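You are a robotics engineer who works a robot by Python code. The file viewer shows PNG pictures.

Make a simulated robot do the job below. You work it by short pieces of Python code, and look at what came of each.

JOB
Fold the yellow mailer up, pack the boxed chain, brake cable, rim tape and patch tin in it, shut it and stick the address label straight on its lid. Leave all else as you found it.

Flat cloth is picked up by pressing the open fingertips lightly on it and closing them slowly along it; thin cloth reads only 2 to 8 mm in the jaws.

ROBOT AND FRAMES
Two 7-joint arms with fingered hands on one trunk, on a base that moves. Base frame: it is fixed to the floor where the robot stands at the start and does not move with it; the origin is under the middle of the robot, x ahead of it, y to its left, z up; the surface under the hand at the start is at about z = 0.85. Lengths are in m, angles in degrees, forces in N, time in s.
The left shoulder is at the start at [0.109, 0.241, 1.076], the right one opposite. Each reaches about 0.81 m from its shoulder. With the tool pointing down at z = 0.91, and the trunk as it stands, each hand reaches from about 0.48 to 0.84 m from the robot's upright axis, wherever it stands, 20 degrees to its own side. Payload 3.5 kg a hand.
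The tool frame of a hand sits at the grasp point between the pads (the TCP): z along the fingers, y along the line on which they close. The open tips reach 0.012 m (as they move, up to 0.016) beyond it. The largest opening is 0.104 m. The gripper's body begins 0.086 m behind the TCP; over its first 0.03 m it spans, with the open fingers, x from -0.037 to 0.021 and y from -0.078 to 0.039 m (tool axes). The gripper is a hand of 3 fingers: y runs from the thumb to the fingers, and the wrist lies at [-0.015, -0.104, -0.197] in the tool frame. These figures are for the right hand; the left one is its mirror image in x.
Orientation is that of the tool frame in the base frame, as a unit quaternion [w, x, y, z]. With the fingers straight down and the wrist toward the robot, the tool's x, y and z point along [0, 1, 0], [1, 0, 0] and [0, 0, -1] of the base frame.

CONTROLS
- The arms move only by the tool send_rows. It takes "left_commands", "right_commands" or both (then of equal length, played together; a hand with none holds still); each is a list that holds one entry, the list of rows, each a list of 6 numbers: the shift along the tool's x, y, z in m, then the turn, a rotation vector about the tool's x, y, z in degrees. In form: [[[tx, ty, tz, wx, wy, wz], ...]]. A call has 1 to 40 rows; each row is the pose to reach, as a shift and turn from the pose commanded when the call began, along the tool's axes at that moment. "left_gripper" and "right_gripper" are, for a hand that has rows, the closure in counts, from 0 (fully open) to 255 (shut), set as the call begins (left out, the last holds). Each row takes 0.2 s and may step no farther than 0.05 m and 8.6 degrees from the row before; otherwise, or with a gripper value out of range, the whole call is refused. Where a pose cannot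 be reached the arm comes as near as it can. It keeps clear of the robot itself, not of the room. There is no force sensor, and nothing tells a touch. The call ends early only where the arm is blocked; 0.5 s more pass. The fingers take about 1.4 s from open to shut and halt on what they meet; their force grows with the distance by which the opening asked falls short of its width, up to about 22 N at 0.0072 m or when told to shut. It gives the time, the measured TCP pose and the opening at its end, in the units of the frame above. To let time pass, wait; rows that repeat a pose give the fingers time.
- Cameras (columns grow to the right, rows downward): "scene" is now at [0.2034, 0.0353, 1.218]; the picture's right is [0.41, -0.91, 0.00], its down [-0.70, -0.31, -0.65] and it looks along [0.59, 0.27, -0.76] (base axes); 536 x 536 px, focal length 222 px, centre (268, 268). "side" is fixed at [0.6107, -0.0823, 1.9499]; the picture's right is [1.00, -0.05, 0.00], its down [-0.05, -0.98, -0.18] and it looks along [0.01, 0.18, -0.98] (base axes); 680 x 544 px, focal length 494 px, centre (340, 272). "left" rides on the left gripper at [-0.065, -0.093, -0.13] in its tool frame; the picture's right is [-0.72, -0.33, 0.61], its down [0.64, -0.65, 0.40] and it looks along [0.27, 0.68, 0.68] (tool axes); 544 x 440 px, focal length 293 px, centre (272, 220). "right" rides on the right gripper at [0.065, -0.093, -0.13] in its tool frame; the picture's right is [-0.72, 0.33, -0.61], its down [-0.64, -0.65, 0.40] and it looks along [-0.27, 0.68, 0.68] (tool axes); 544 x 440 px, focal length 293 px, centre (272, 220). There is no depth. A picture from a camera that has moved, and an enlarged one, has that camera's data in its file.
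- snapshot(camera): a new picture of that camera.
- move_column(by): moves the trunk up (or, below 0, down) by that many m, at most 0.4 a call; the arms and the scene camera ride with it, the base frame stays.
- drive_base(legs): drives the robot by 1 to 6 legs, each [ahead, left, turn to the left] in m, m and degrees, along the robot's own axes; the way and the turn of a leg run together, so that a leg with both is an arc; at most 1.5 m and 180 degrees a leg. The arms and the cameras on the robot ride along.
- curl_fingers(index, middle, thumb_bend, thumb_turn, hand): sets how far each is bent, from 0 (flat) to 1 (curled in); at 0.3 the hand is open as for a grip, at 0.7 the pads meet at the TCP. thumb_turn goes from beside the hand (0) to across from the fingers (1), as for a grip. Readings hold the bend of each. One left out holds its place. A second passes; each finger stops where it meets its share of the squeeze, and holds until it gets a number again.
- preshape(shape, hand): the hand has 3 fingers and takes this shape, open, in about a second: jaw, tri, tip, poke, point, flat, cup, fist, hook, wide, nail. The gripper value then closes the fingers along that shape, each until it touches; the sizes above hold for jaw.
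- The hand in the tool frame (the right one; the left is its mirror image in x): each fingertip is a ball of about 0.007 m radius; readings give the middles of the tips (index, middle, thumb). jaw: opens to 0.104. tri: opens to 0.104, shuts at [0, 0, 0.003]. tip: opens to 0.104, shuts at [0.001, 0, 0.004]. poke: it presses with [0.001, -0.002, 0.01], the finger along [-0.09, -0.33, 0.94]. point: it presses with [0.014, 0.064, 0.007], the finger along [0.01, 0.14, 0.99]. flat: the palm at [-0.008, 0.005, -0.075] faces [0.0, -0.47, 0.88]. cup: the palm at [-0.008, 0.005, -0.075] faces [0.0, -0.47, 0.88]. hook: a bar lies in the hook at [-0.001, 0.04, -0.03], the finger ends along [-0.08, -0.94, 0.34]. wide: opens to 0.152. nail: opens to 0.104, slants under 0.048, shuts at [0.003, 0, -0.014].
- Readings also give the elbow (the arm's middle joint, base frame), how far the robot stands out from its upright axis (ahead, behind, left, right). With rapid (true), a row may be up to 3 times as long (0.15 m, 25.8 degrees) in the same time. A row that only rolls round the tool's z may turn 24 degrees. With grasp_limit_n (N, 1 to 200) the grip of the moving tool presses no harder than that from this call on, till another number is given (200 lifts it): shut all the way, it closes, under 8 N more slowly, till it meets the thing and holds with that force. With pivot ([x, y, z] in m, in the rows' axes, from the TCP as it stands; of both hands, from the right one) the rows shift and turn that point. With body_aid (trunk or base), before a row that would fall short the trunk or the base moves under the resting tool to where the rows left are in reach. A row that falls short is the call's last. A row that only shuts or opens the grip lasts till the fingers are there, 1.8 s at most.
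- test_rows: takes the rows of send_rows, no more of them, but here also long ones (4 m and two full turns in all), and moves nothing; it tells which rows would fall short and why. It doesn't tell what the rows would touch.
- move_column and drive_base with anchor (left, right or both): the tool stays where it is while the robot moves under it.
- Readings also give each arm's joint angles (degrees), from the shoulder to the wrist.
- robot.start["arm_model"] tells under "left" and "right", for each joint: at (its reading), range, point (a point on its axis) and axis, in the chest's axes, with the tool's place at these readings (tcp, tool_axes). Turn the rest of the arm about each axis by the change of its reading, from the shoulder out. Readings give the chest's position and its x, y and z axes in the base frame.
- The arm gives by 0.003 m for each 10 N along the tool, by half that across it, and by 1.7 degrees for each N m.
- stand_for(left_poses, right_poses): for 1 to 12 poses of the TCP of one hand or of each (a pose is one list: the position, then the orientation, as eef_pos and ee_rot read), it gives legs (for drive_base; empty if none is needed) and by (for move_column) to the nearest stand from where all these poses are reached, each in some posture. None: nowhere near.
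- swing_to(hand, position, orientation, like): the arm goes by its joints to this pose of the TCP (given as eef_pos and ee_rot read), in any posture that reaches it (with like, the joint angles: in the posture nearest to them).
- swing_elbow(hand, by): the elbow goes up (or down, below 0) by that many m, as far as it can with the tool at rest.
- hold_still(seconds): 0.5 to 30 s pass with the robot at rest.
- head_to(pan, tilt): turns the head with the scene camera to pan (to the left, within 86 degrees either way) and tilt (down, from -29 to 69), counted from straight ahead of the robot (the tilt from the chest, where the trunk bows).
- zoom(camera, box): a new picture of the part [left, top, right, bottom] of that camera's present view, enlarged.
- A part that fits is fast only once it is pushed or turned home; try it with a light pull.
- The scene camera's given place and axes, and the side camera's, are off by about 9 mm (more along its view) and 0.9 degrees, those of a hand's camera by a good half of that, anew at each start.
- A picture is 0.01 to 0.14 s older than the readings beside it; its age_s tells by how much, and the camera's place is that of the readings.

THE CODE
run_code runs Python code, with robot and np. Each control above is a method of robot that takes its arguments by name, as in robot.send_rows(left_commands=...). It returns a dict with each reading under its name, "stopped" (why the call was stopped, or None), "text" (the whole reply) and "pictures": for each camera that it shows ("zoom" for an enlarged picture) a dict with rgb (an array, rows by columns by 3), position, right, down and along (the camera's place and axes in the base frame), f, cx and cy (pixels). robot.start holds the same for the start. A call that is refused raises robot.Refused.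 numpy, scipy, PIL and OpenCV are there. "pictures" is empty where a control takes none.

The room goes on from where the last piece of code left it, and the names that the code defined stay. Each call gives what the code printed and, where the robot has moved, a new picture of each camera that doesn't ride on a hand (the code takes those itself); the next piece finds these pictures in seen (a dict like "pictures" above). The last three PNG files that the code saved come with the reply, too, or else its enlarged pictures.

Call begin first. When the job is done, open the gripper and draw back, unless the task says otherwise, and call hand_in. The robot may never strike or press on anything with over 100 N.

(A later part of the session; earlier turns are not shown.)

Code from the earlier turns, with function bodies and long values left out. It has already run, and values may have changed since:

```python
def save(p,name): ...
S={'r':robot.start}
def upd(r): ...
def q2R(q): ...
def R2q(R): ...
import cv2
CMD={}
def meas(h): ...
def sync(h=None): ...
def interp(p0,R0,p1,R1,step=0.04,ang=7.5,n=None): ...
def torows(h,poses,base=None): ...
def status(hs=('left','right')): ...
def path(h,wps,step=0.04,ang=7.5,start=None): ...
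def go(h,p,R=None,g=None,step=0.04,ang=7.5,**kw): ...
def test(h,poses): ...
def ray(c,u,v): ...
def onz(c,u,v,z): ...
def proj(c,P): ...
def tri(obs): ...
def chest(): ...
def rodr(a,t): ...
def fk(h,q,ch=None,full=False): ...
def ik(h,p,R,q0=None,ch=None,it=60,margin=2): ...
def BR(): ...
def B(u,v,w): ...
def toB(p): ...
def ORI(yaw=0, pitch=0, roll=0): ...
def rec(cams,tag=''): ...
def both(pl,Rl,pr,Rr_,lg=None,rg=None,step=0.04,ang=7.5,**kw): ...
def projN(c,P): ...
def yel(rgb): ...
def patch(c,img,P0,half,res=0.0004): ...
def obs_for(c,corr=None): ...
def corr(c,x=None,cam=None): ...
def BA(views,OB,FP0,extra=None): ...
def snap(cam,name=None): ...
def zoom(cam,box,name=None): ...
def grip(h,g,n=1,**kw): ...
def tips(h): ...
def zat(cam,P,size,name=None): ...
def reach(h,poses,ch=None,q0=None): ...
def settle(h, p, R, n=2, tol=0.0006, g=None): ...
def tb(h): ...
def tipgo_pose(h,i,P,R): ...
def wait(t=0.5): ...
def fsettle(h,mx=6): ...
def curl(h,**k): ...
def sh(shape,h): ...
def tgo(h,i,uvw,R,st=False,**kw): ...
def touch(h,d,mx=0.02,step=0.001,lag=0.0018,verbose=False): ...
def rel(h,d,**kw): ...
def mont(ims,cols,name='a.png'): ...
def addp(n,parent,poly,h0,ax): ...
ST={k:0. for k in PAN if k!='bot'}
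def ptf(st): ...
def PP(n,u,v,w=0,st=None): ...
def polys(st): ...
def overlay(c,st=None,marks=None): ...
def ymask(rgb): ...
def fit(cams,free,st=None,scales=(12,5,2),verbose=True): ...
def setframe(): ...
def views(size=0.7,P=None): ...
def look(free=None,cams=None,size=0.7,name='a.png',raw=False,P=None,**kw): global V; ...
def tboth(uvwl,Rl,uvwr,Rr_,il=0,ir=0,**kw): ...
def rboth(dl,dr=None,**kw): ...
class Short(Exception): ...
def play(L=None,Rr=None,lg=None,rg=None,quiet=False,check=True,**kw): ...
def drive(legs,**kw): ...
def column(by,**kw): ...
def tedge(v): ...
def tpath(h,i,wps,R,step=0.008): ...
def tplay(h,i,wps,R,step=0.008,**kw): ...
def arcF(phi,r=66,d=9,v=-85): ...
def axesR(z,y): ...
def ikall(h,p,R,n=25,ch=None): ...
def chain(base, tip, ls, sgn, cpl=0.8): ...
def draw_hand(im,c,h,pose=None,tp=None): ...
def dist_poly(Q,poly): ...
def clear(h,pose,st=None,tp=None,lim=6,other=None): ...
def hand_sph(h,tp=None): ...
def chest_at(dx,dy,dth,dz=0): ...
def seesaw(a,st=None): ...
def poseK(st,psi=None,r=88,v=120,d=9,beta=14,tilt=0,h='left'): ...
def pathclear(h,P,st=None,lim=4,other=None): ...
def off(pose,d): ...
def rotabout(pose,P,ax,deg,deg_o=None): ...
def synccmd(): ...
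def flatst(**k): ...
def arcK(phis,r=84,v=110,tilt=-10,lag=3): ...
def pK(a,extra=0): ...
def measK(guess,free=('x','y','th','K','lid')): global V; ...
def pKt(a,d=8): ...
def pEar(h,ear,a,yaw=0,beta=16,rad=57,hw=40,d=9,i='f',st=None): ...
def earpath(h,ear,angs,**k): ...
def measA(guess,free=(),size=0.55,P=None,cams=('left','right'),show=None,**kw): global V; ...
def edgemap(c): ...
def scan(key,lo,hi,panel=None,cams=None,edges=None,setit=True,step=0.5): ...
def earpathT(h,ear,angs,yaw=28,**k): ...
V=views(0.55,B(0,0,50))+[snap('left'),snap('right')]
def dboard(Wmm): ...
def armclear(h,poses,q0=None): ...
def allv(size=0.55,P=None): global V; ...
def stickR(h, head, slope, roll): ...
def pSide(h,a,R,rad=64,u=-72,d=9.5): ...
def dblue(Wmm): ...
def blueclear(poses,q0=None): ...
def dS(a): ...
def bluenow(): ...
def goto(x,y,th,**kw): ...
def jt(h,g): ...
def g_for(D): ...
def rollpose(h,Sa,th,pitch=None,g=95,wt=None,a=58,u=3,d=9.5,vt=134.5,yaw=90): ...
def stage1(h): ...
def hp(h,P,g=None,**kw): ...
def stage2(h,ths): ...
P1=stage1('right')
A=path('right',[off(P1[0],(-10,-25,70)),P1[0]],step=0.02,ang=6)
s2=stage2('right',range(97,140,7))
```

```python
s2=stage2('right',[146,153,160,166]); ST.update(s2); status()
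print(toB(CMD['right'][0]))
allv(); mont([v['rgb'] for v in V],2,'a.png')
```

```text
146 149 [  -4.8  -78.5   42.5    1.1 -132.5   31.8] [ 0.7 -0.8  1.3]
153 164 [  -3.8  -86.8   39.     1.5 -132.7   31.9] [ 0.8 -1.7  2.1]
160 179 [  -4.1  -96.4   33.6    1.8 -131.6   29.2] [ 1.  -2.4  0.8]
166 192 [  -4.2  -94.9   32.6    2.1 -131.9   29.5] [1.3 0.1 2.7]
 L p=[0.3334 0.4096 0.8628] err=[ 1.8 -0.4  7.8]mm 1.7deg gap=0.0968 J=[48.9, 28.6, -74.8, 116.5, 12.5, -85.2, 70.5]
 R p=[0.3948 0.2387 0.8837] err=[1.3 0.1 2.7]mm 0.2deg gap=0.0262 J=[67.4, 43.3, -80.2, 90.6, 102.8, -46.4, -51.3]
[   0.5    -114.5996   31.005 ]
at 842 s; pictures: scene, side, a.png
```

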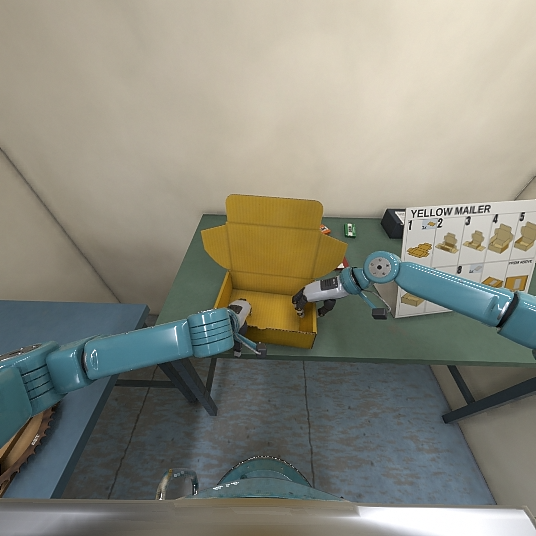

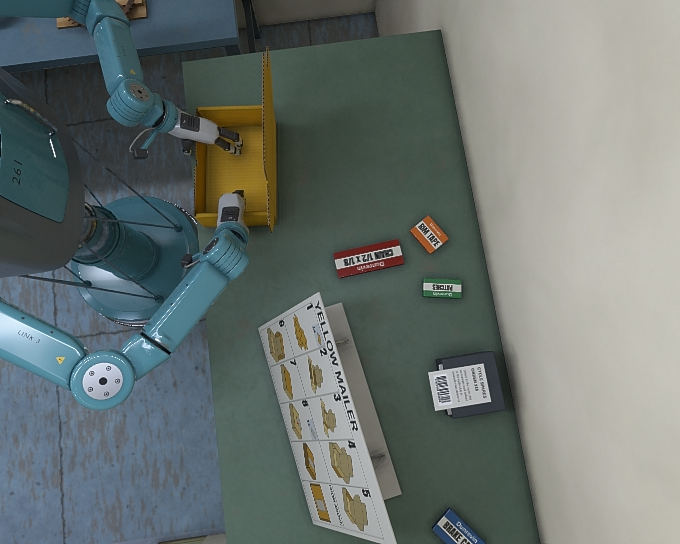

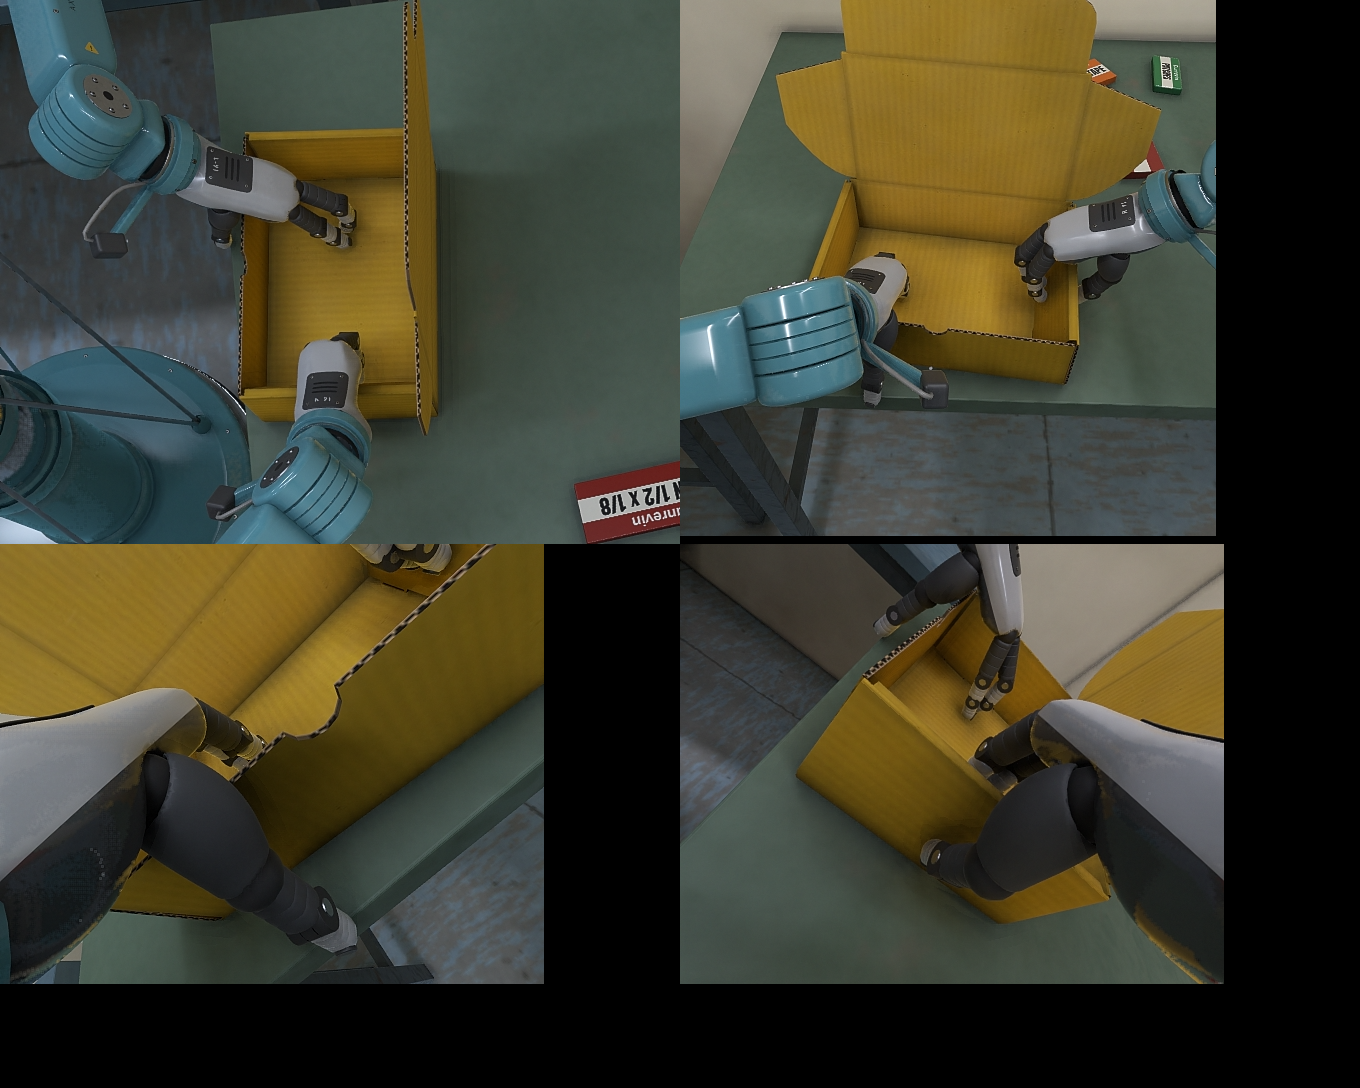

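```python
h='right'
for v_,w_,pt in [(-118,30,2),(-121,31,3),(-121,33,6),(-121,35,9),(-121,35.5,12)]:
    go(h,B(3,v_,w_),ORI(90,pt),g=255 if v_<-119 else 215,step=0.002,ang=1.5,quiet=True)
    wait(0.5)
    gap=S['r'].get('right_gripper_opening',None)
    status([h]); print(tb(h).ravel())
allv(); mont([v['rgb'] for v in V],2,'a.png')
```

```text
R p=[0.3963 0.2372 0.8818] err=[0.4 2.  1.8]mm 0.6deg gap=0.0222 J=[70.4, 41.6, -82.7, 90.4, 98.2, -49.1, -45.7]
[  -2.8  -97.8   28.4   13.9  -98.4   30.4    3.6 -132.8   29.1]
 R p=[0.396  0.2338 0.8826] err=[0.2 1.6 1.6]mm 0.4deg gap=0.0223 J=[69.9, 42.2, -82.2, 90.5, 99.1, -49.0, -47.0]
[  -2.7 -101.8   30.7   13.3 -100.1   30.9    3.2 -135.6   29.6]
 R p=[0.3971 0.2333 0.8829] err=[ 1.3  1.1 -0.1]mm 0.1deg gap=0.0219 J=[67.9, 43.4, -80.4, 90.5, 101.7, -47.6, -50.2]
[  -0.7 -101.2   30.1   14.5 -100.5   32.1    6.1 -134.4   29.1]
 R p=[0.3965 0.2306 0.8828] err=[ 0.7 -1.6 -2.2]mm 0.4deg gap=0.0208 J=[66.1, 44.2, -78.7, 90.1, 104.4, -46.9, -53.7]
[  -1.5 -105.    32.2   14.1 -103.6   32.2    4.6 -136.2   28.5]
 R p=[0.3961 0.2321 0.8847] err=[ 0.3 -0.1 -0.8]mm 0.3deg gap=0.0175 J=[63.8, 45.3, -76.5, 90.4, 107.4, -45.7, -57.4]
[  -3.9 -107.6   34.9   14.3 -107.5   34.3    3.1 -133.2   30.4]
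at 852 s; pictures: scene, side, a.png
```

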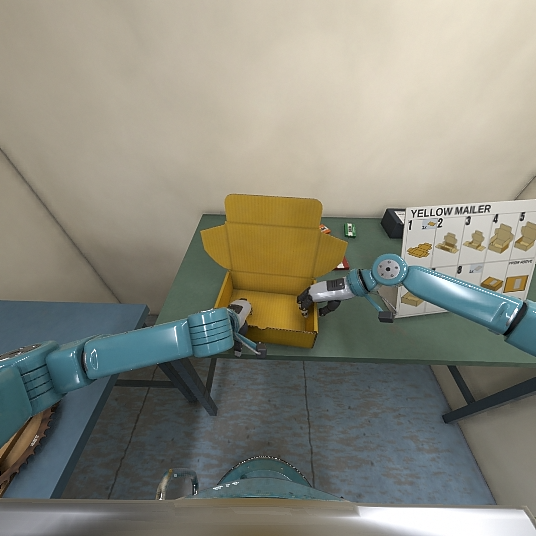

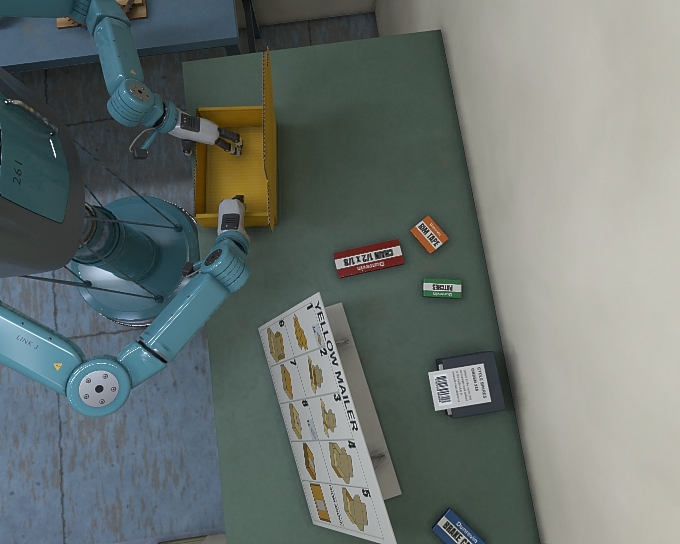

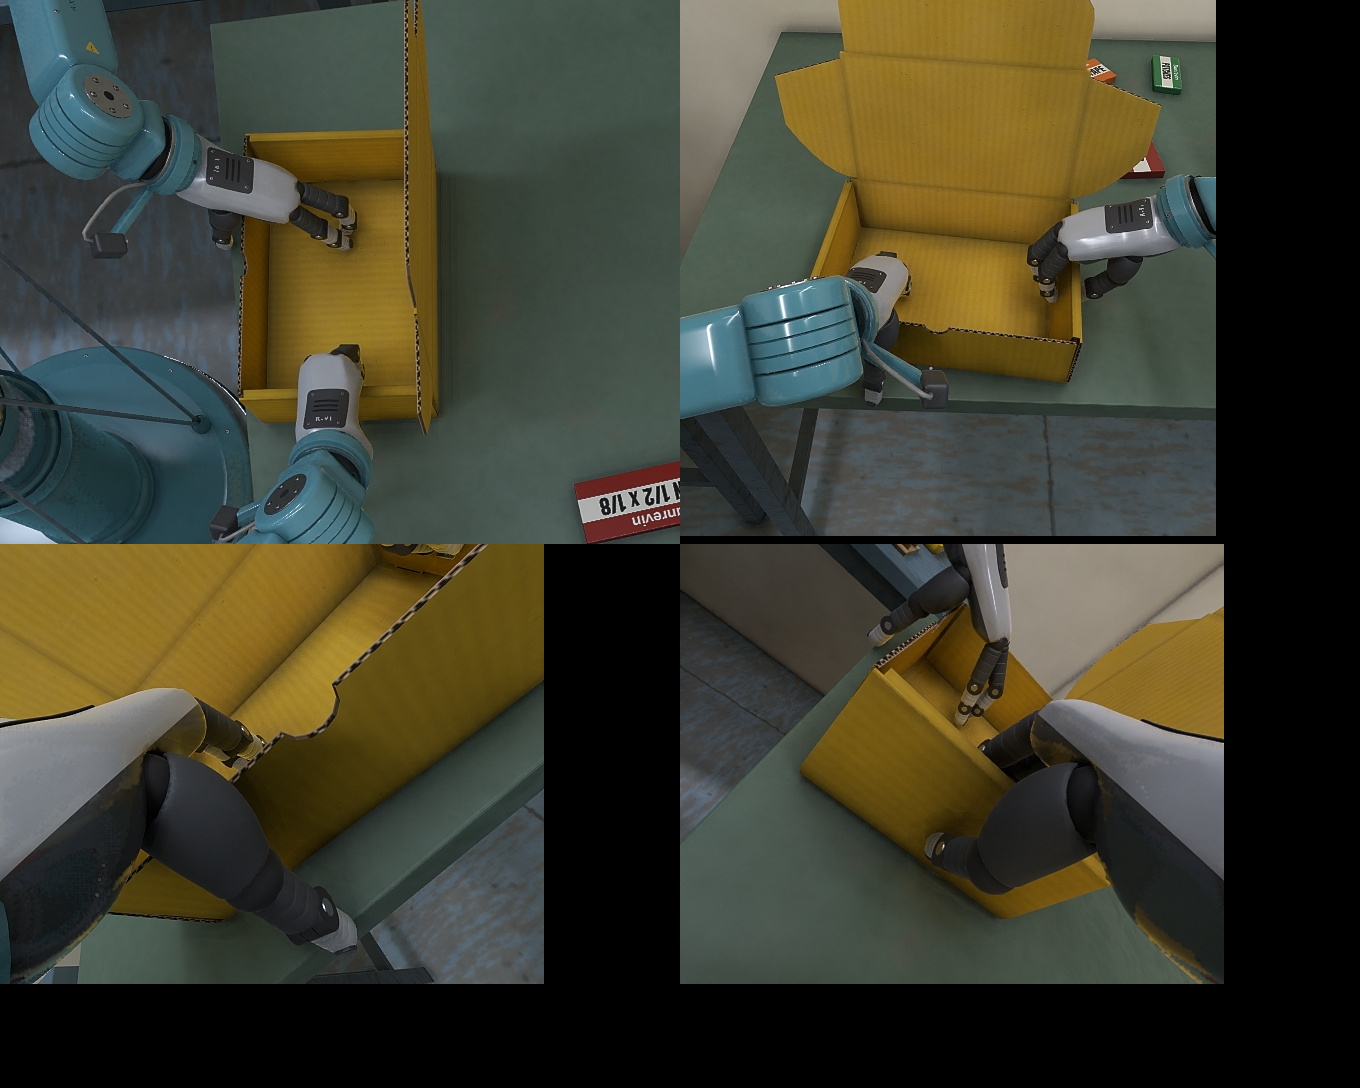

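```python
wait(1.5); status([h]); print(tb(h).ravel())
print([k for k in S['r'].keys()])
```

```text
R p=[0.3963 0.2318 0.8848] err=[ 0.5 -0.4 -0.7]mm 0.3deg gap=0.0164 J=[63.8, 45.2, -76.4, 90.2, 107.6, -45.9, -57.7]
[  -0.9 -109.    34.1   14.5 -107.9   35.6    4.6 -132.9   31.8]
['stopped', 'text', 'time_s', 'left_eef_pos', 'left_ee_rot', 'left_finger_gap', 'left_shape', 'left_bend', 'left_fingertips', 'left_joint angles', 'left_elbow', 'right_eef_pos', 'right_ee_rot', 'right_finger_gap', 'right_shape', 'right_bend', 'right_fingertips', 'right_joint angles', 'right_elbow', 'trunk travel left (down, up)', 'robot x, y, heading', 'stands out', 'chest position', 'chest axes', 'head pan, tilt', 'pictures']
at 855 s; pictures: scene, side
```

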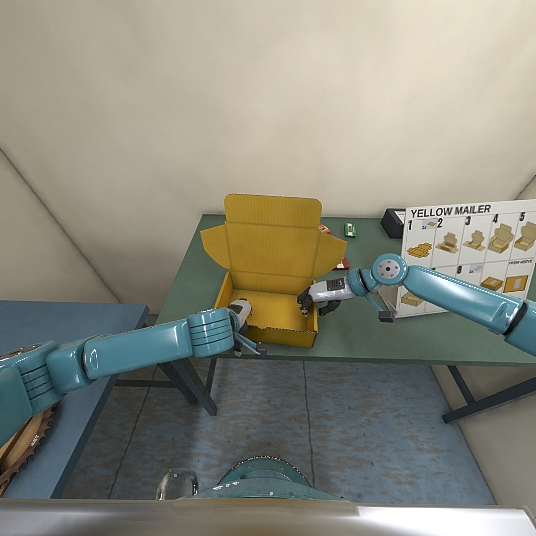

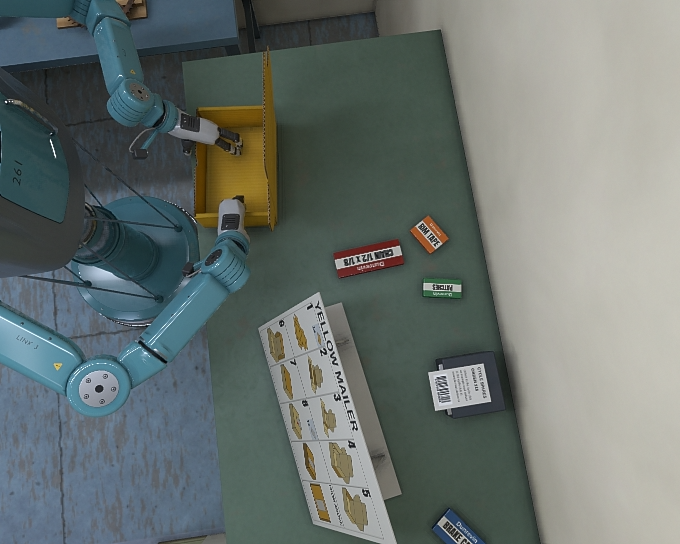

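```python
for v_,w_,pt in [(-121.5,36.5,14),(-122,37.5,16),(-122.5,38.5,18)]:
    go(h,B(3,v_,w_),ORI(90,pt),g=255,step=0.002,ang=1.5,quiet=True)
    wait(1.0)
    status([h]); print(tb(h).ravel())
    if S['r']['right_finger_gap']<0.009: break
allv(); mont([v['rgb'] for v in V],2,'a.png')
```

```text
R p=[0.3954 0.2313 0.8864] err=[-0.4 -0.4 -0.1]mm 0.2deg gap=0.011 J=[62.3, 45.5, -74.7, 89.4, 110.3, -46.1, -61.0]
[  -2.  -113.    36.4   14.3 -111.1   36.9    3.4 -131.3   32. ]
 R p=[0.3961 0.2318 0.8884] err=[0.4 0.6 0.9]mm 0.4deg gap=0.0103 J=[60.9, 45.7, -73.3, 89.0, 112.4, -46.0, -63.5]
[  -0.8 -112.9   38.2   15.  -110.6   39.2    4.  -130.7   33.7]
 R p=[0.3962 0.2315 0.8888] err=[0.5 0.8 0.3]mm 0.6deg gap=0.0102 J=[59.2, 46.1, -71.8, 88.7, 114.4, -45.7, -66.4]
[  -0.7 -113.2   38.8   14.  -111.6   39.2    4.2 -130.8   33.8]
at 863 s; pictures: scene, side, a.png
```

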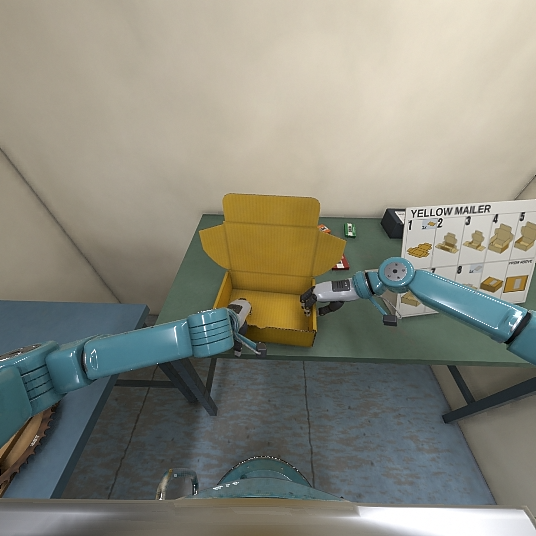

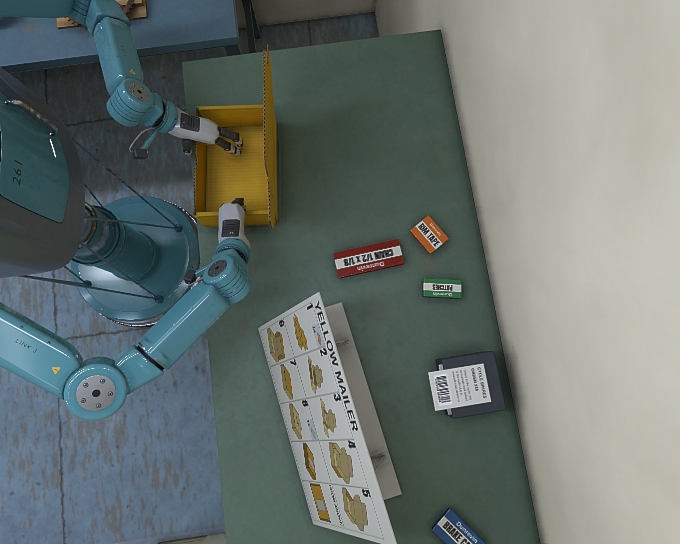

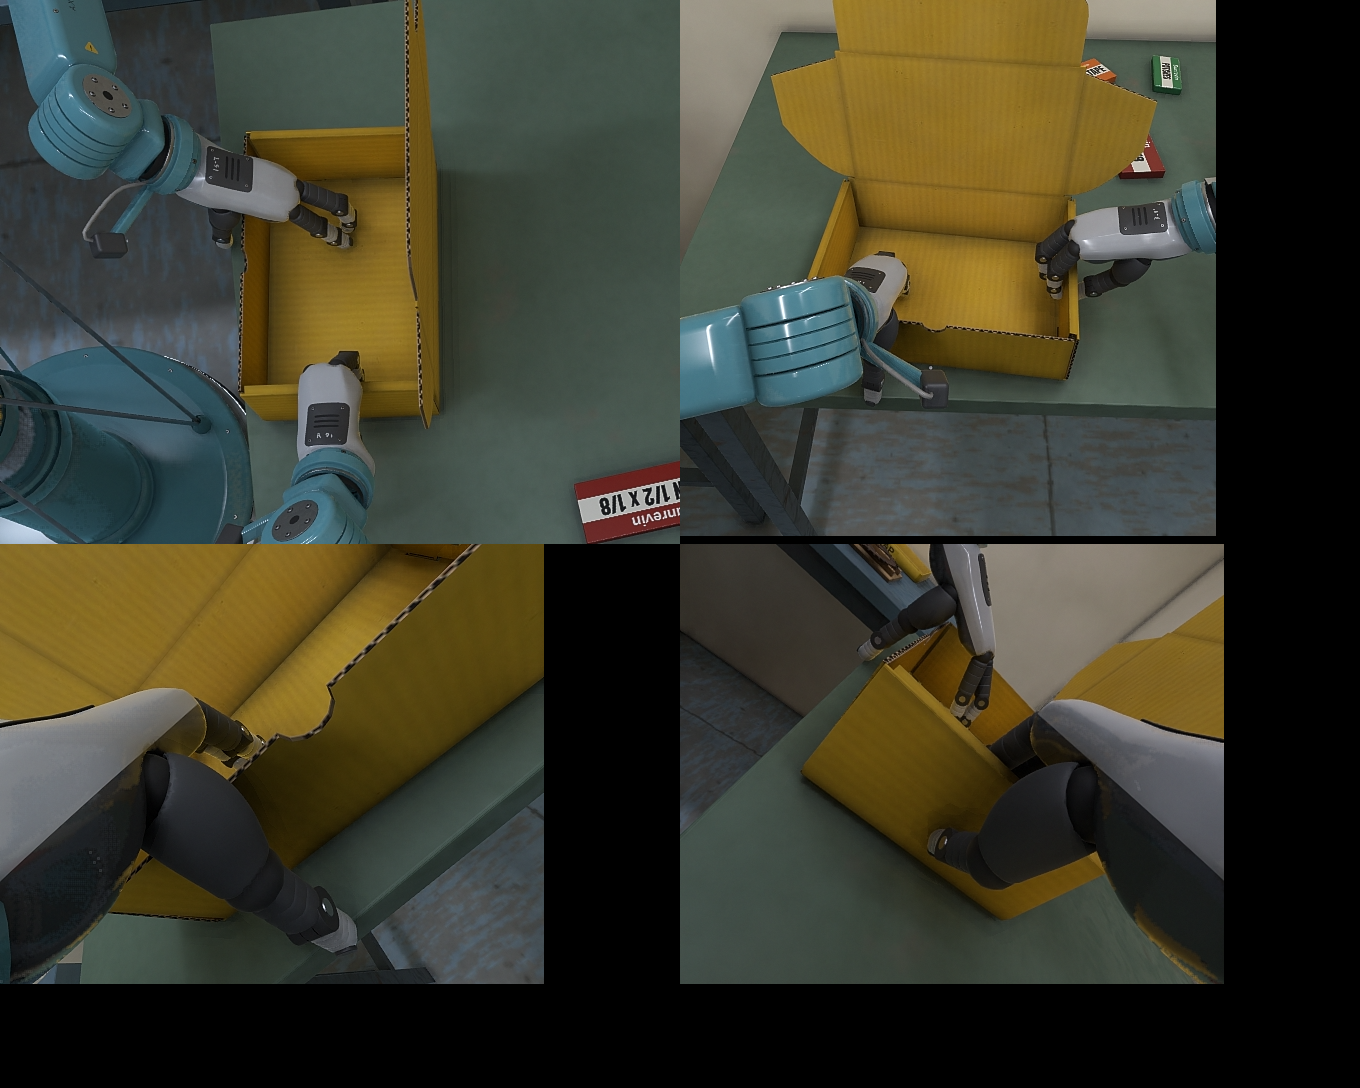

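```python
for v_,w_,pt in [(-123,37,14),(-123,35,10),(-123,34,8),(-123,32,3),(-123,30.5,-1)]:
    go(h,B(3,v_,w_),ORI(90,pt),g=255,step=0.002,ang=1.5,quiet=True)
    wait(0.5)
    status([h]); print(tb(h).ravel())
z1=zat('scene',B(-45,-116,5),0.12); z2=zat('left',B(45,-116,5),0.12); z3=zat('side',B(0,-116,5),0.25); z4=zat('scene',B(0,116,5),0.25)
mont([z['rgb'] for z in (z1,z2,z3,z4)],2,'a.png')
```

```text
R p=[0.3959 0.2315 0.888 ] err=[0.2 1.3 1. ]mm 0.2deg gap=0.0104 J=[61.8, 45.7, -74.2, 89.8, 110.1, -45.9, -61.0]
[  -0.9 -113.2   37.5   13.8 -111.6   37.8    3.8 -131.1   33.6]
 R p=[0.3949 0.2301 0.8849] err=[-0.8 -0.1 -0.1]mm 0.4deg gap=0.0095 J=[64.6, 44.9, -76.9, 90.5, 105.3, -46.9, -55.0]
[  -1.9 -114.7   33.8   13.2 -112.8   34.5    4.1 -131.5   31.3]
 R p=[0.3955 0.2299 0.884 ] err=[-0.2 -0.3  0. ]mm 0.3deg gap=0.0094 J=[65.8, 44.4, -77.9, 90.7, 103.4, -47.6, -53.2]
[  -1.3 -114.9   32.7   13.8 -113.    33.4    4.8 -131.8   30.7]
 R p=[0.3968 0.2292 0.8812] err=[ 1.1 -1.  -0.8]mm 0.3deg gap=0.0092 J=[70.1, 43.0, -82.3, 91.1, 99.4, -48.8, -47.0]
[  -0.  -115.7   29.2   15.1 -113.7   29.7    6.1 -132.7   28.6]
 R p=[0.3973 0.2307 0.8819] err=[1.6 0.5 1.4]mm 0.3deg gap=0.0063 J=[72.5, 41.2, -84.2, 91.0, 95.7, -51.4, -42.2]
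[  -2.6 -113.8   27.8   15.3 -113.    28.     5.  -131.3   29.8]
at 873 s; pictures: scene, side, a.png
```

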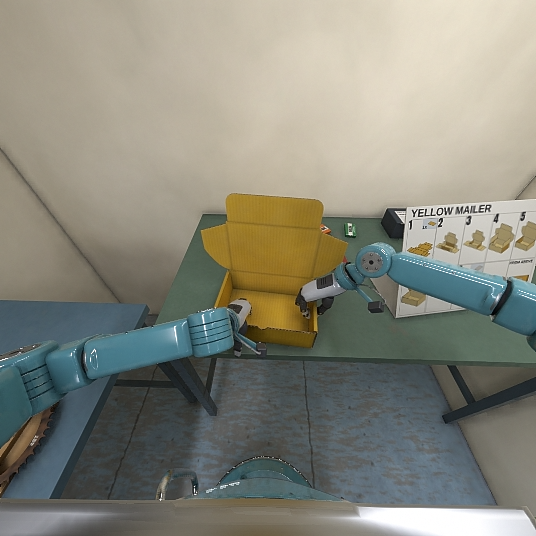

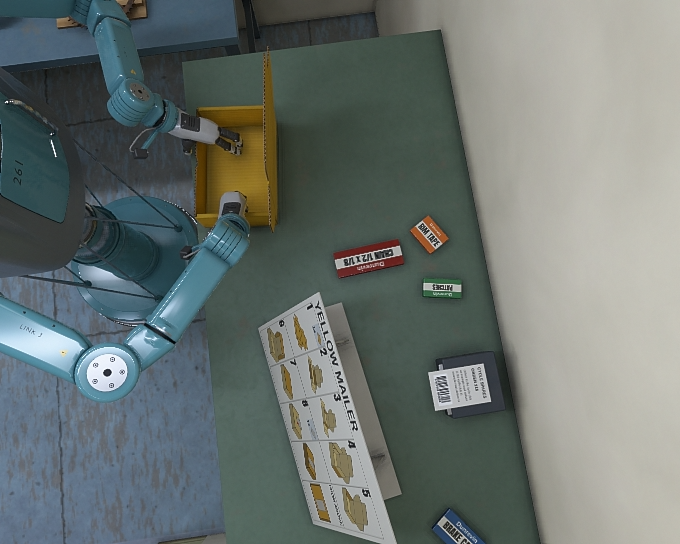

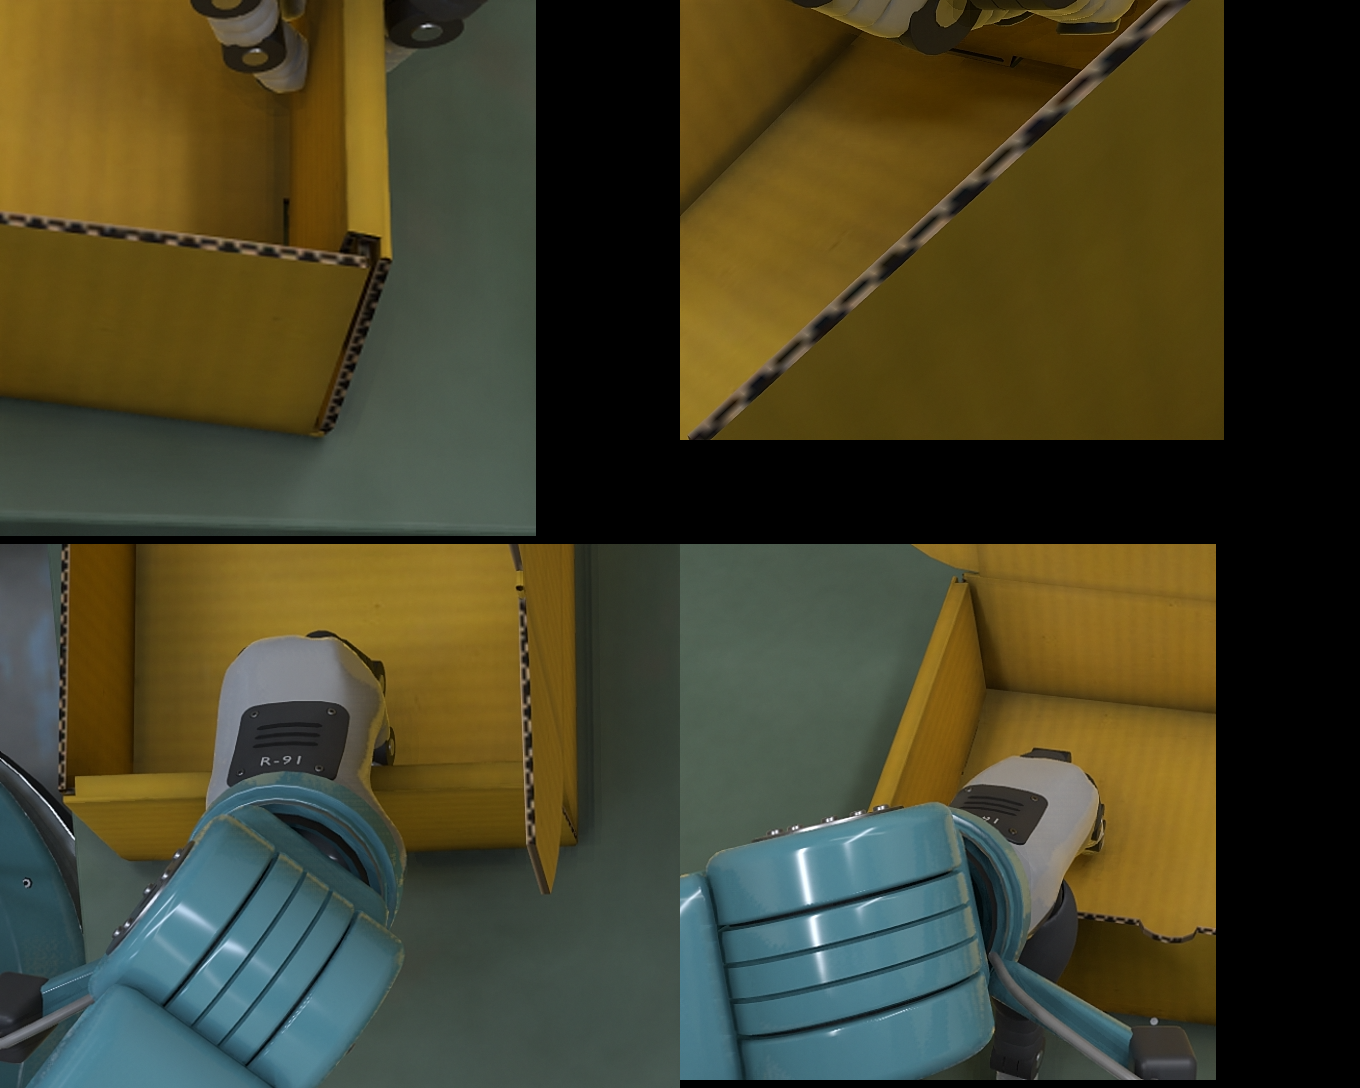

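```python
wait(12)
for g in (225,190,150):
    grip(h,g,3); fsettle(h); print(g,tb(h).ravel())
go(h,B(3,-123,130),ORI(90,0),step=0.01)
allv(); ST.update(SR=90,spR=90,IR=90); mont([v['rgb'] for v in V],2,'a.png')
```

```text
225 [  -0.9 -110.5   27.5   14.3 -110.5   27.1    4.1 -134.9   27.6]
190 [  -2.4 -102.8   26.4   13.9 -102.8   26.9    3.5 -144.3   28.6]
150 [  -4.2  -95.2   26.2   14.3  -93.1   25.9    3.3 -152.4   28.2]
 R p=[0.3957 0.2292 0.9794] err=[-0.  -1.  -0.6]mm 0.2deg gap=0.043 J=[81.6, 44.7, -80.2, 98.4, 99.8, -59.4, -34.9]
at 895 s; pictures: scene, side, a.png
```

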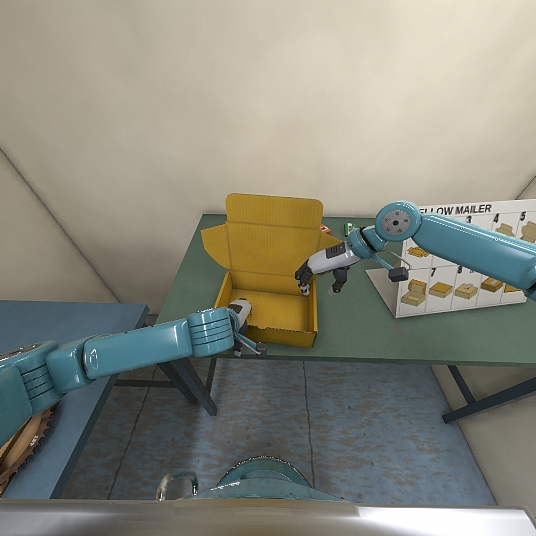

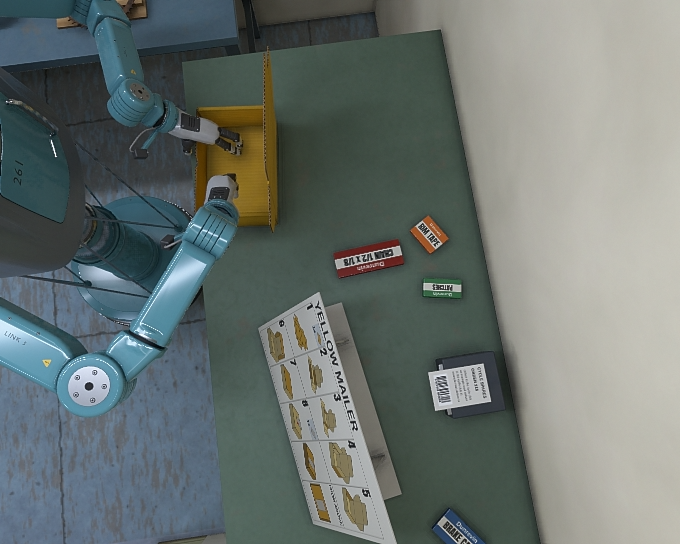

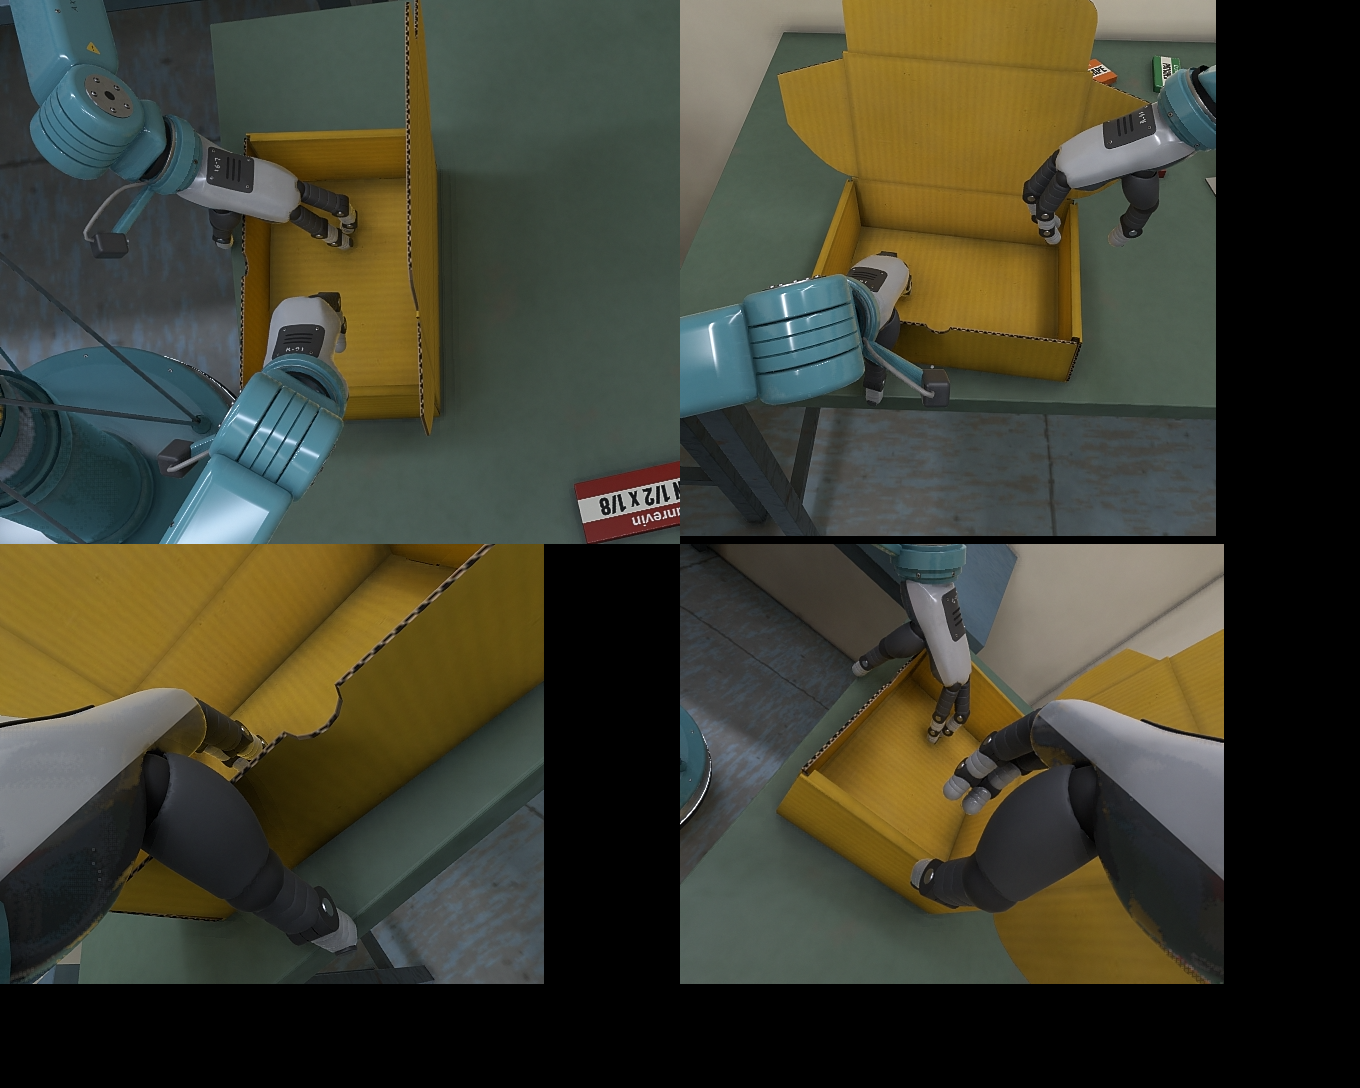

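```python
go('left',B(-66,55,22),ORI(0),step=0.004)
go('left',B(-66,55,140),ORI(0),step=0.03)
go('left',B(-50,130,190),ORI(-20))
go('right',B(-30,-170,220),ORI(70))
zs=[zat('side',np.array(p),s) for p,s in [((0.68,0.134,0.87),0.25),((0.83,0.12,0.87),0.3),((0.86,-0.15,0.87),0.25),((0.83,-0.44,0.87),0.3)]]
mont([z['rgb'] for z in zs],2,'a.png')
```

```text
L p=[0.3308 0.4096 0.8732] err=[-0.8 -0.4  1.2]mm 0.1deg gap=0.0976 J=[50.9, 28.8, -74.1, 117.9, 16.6, -87.4, 70.0]
 L p=[0.3317 0.4093 0.9902] err=[ 0.1 -0.7  0.2]mm 0.1deg gap=0.0976 J=[61.6, 26.0, -64.0, 126.5, 31.2, -104.1, 68.2]
 L p=[0.3498 0.4847 1.04  ] err=[0.1 0.2 0. ]mm 0.4deg gap=0.0976 J=[65.2, 44.1, -52.2, 125.8, 55.1, -86.2, 40.0]
 R p=[0.3612 0.1838 1.0697] err=[-0.2 -0.3 -0.3]mm 0.2deg gap=0.043 J=[90.9, 59.2, -77.2, 118.6, 93.7, -61.8, -3.4]
at 902 s; pictures: scene, side, a.png
```

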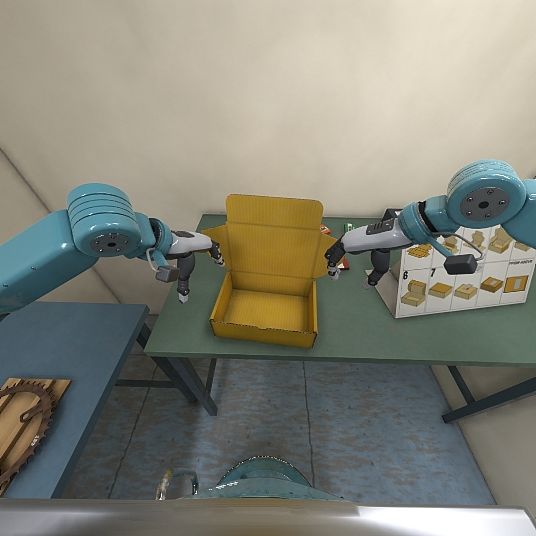

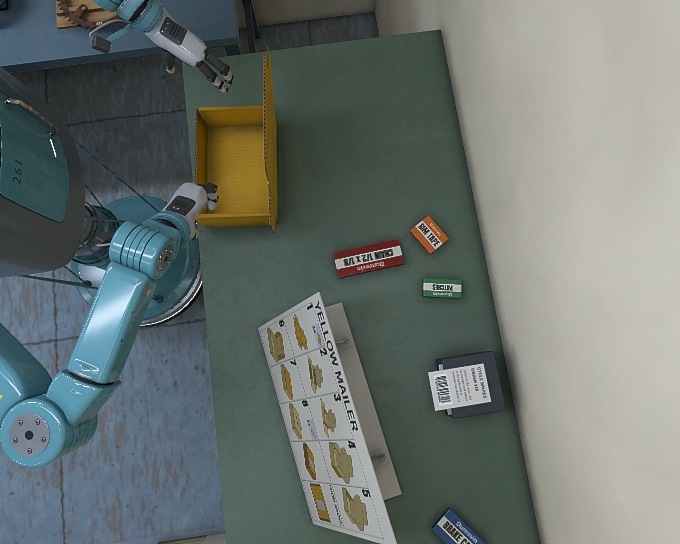

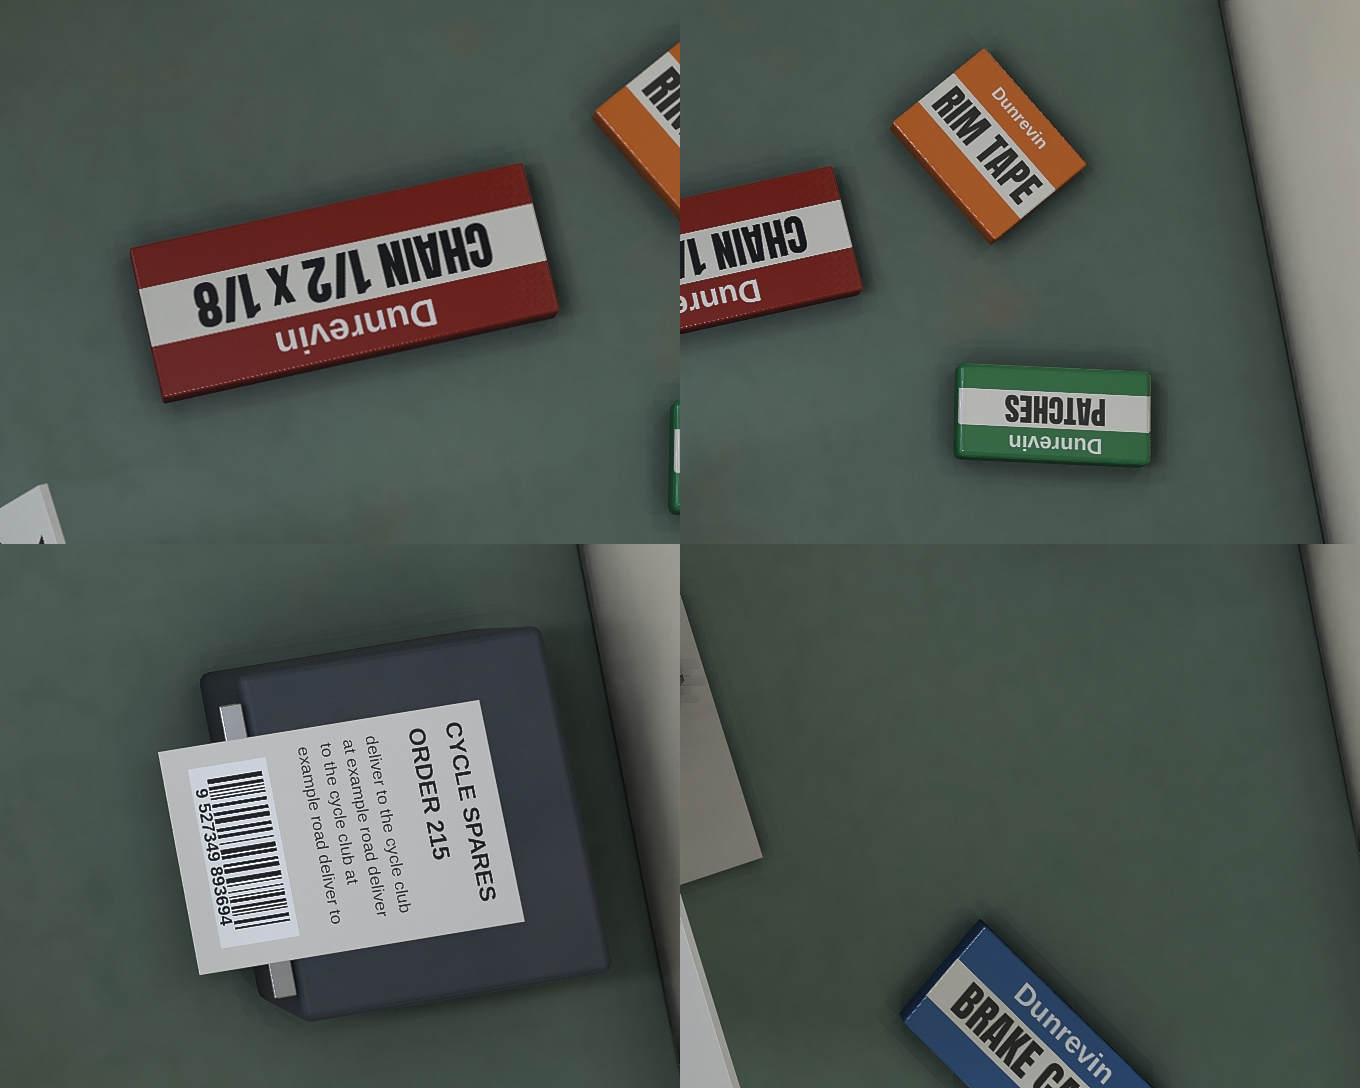

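```python
c=snap('scene'); print(c['position'])
for uv in [(445,420),(213,413),(268,457)]: print(uv,onz(c,*uv,0.0),onz(c,*uv,0.25))
print('body line',onz(c,262,483,0.85),onz(c,262,483,1.0))
Z=zs
cor={'chain':(Z[0],[(131,248),(523,163),(558,311),(164,398)]),'tape':(Z[1],[(985-680,49),(1086-680,163),(991-680,240),(893-680,123)]),'patch':(Z[1],[(957-680,364),(1152-680,371),(1151-680,464),(955-680,457)])}
for k,(z,c4) in cor.items():
    P=np.array([onz(z,u,v,0.87) for u,v in c4]); e=P[1]-P[0]+P[2]-P[3]; f=P[3]-P[0]+P[2]-P[1]
    print(k,P.mean(0),np.linalg.norm(e)/2,np.linalg.norm(f)/2,np.degrees(np.arctan2(e[1],e[0])),np.degrees(np.arctan2(f[1],f[0])))
upd(robot.head_to(pan=-45,tilt=45)); c2=snap('scene'); mont([cv2.resize(c2['rgb'],None,fx=2,fy=2,interpolation=cv2.INTER_CUBIC)],1,'a.png')
```

```text
[0.0495 0.3151 1.3928]
(445, 420) [ 0.4158 -0.6043  0.    ] [ 0.3501 -0.4392  0.25  ]
(213, 413) [0.3029 0.6249 0.    ] [0.2574 0.5693 0.25  ]
(268, 457) [0.1583 0.3117 0.    ] [0.1387 0.3123 0.25  ]
body line [0.056  0.3203 0.85  ] [0.0542 0.3188 1.    ]
chain [0.6811 0.1328 0.87  ] 0.14879293328250073 0.05731017726641868 9.770704904900155 -80.68087673125598
tape [0.8202 0.1806 0.87  ] 0.06810535162680968 0.05501133371433058 -53.86807501028454 -143.7715145003443
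patch [0.8391 0.0578 0.87  ] 0.08551133896870534 0.041145969851525105 -4.848255905550461 -95.67810545873277
at 906 s; pictures: scene, side, a.png
```

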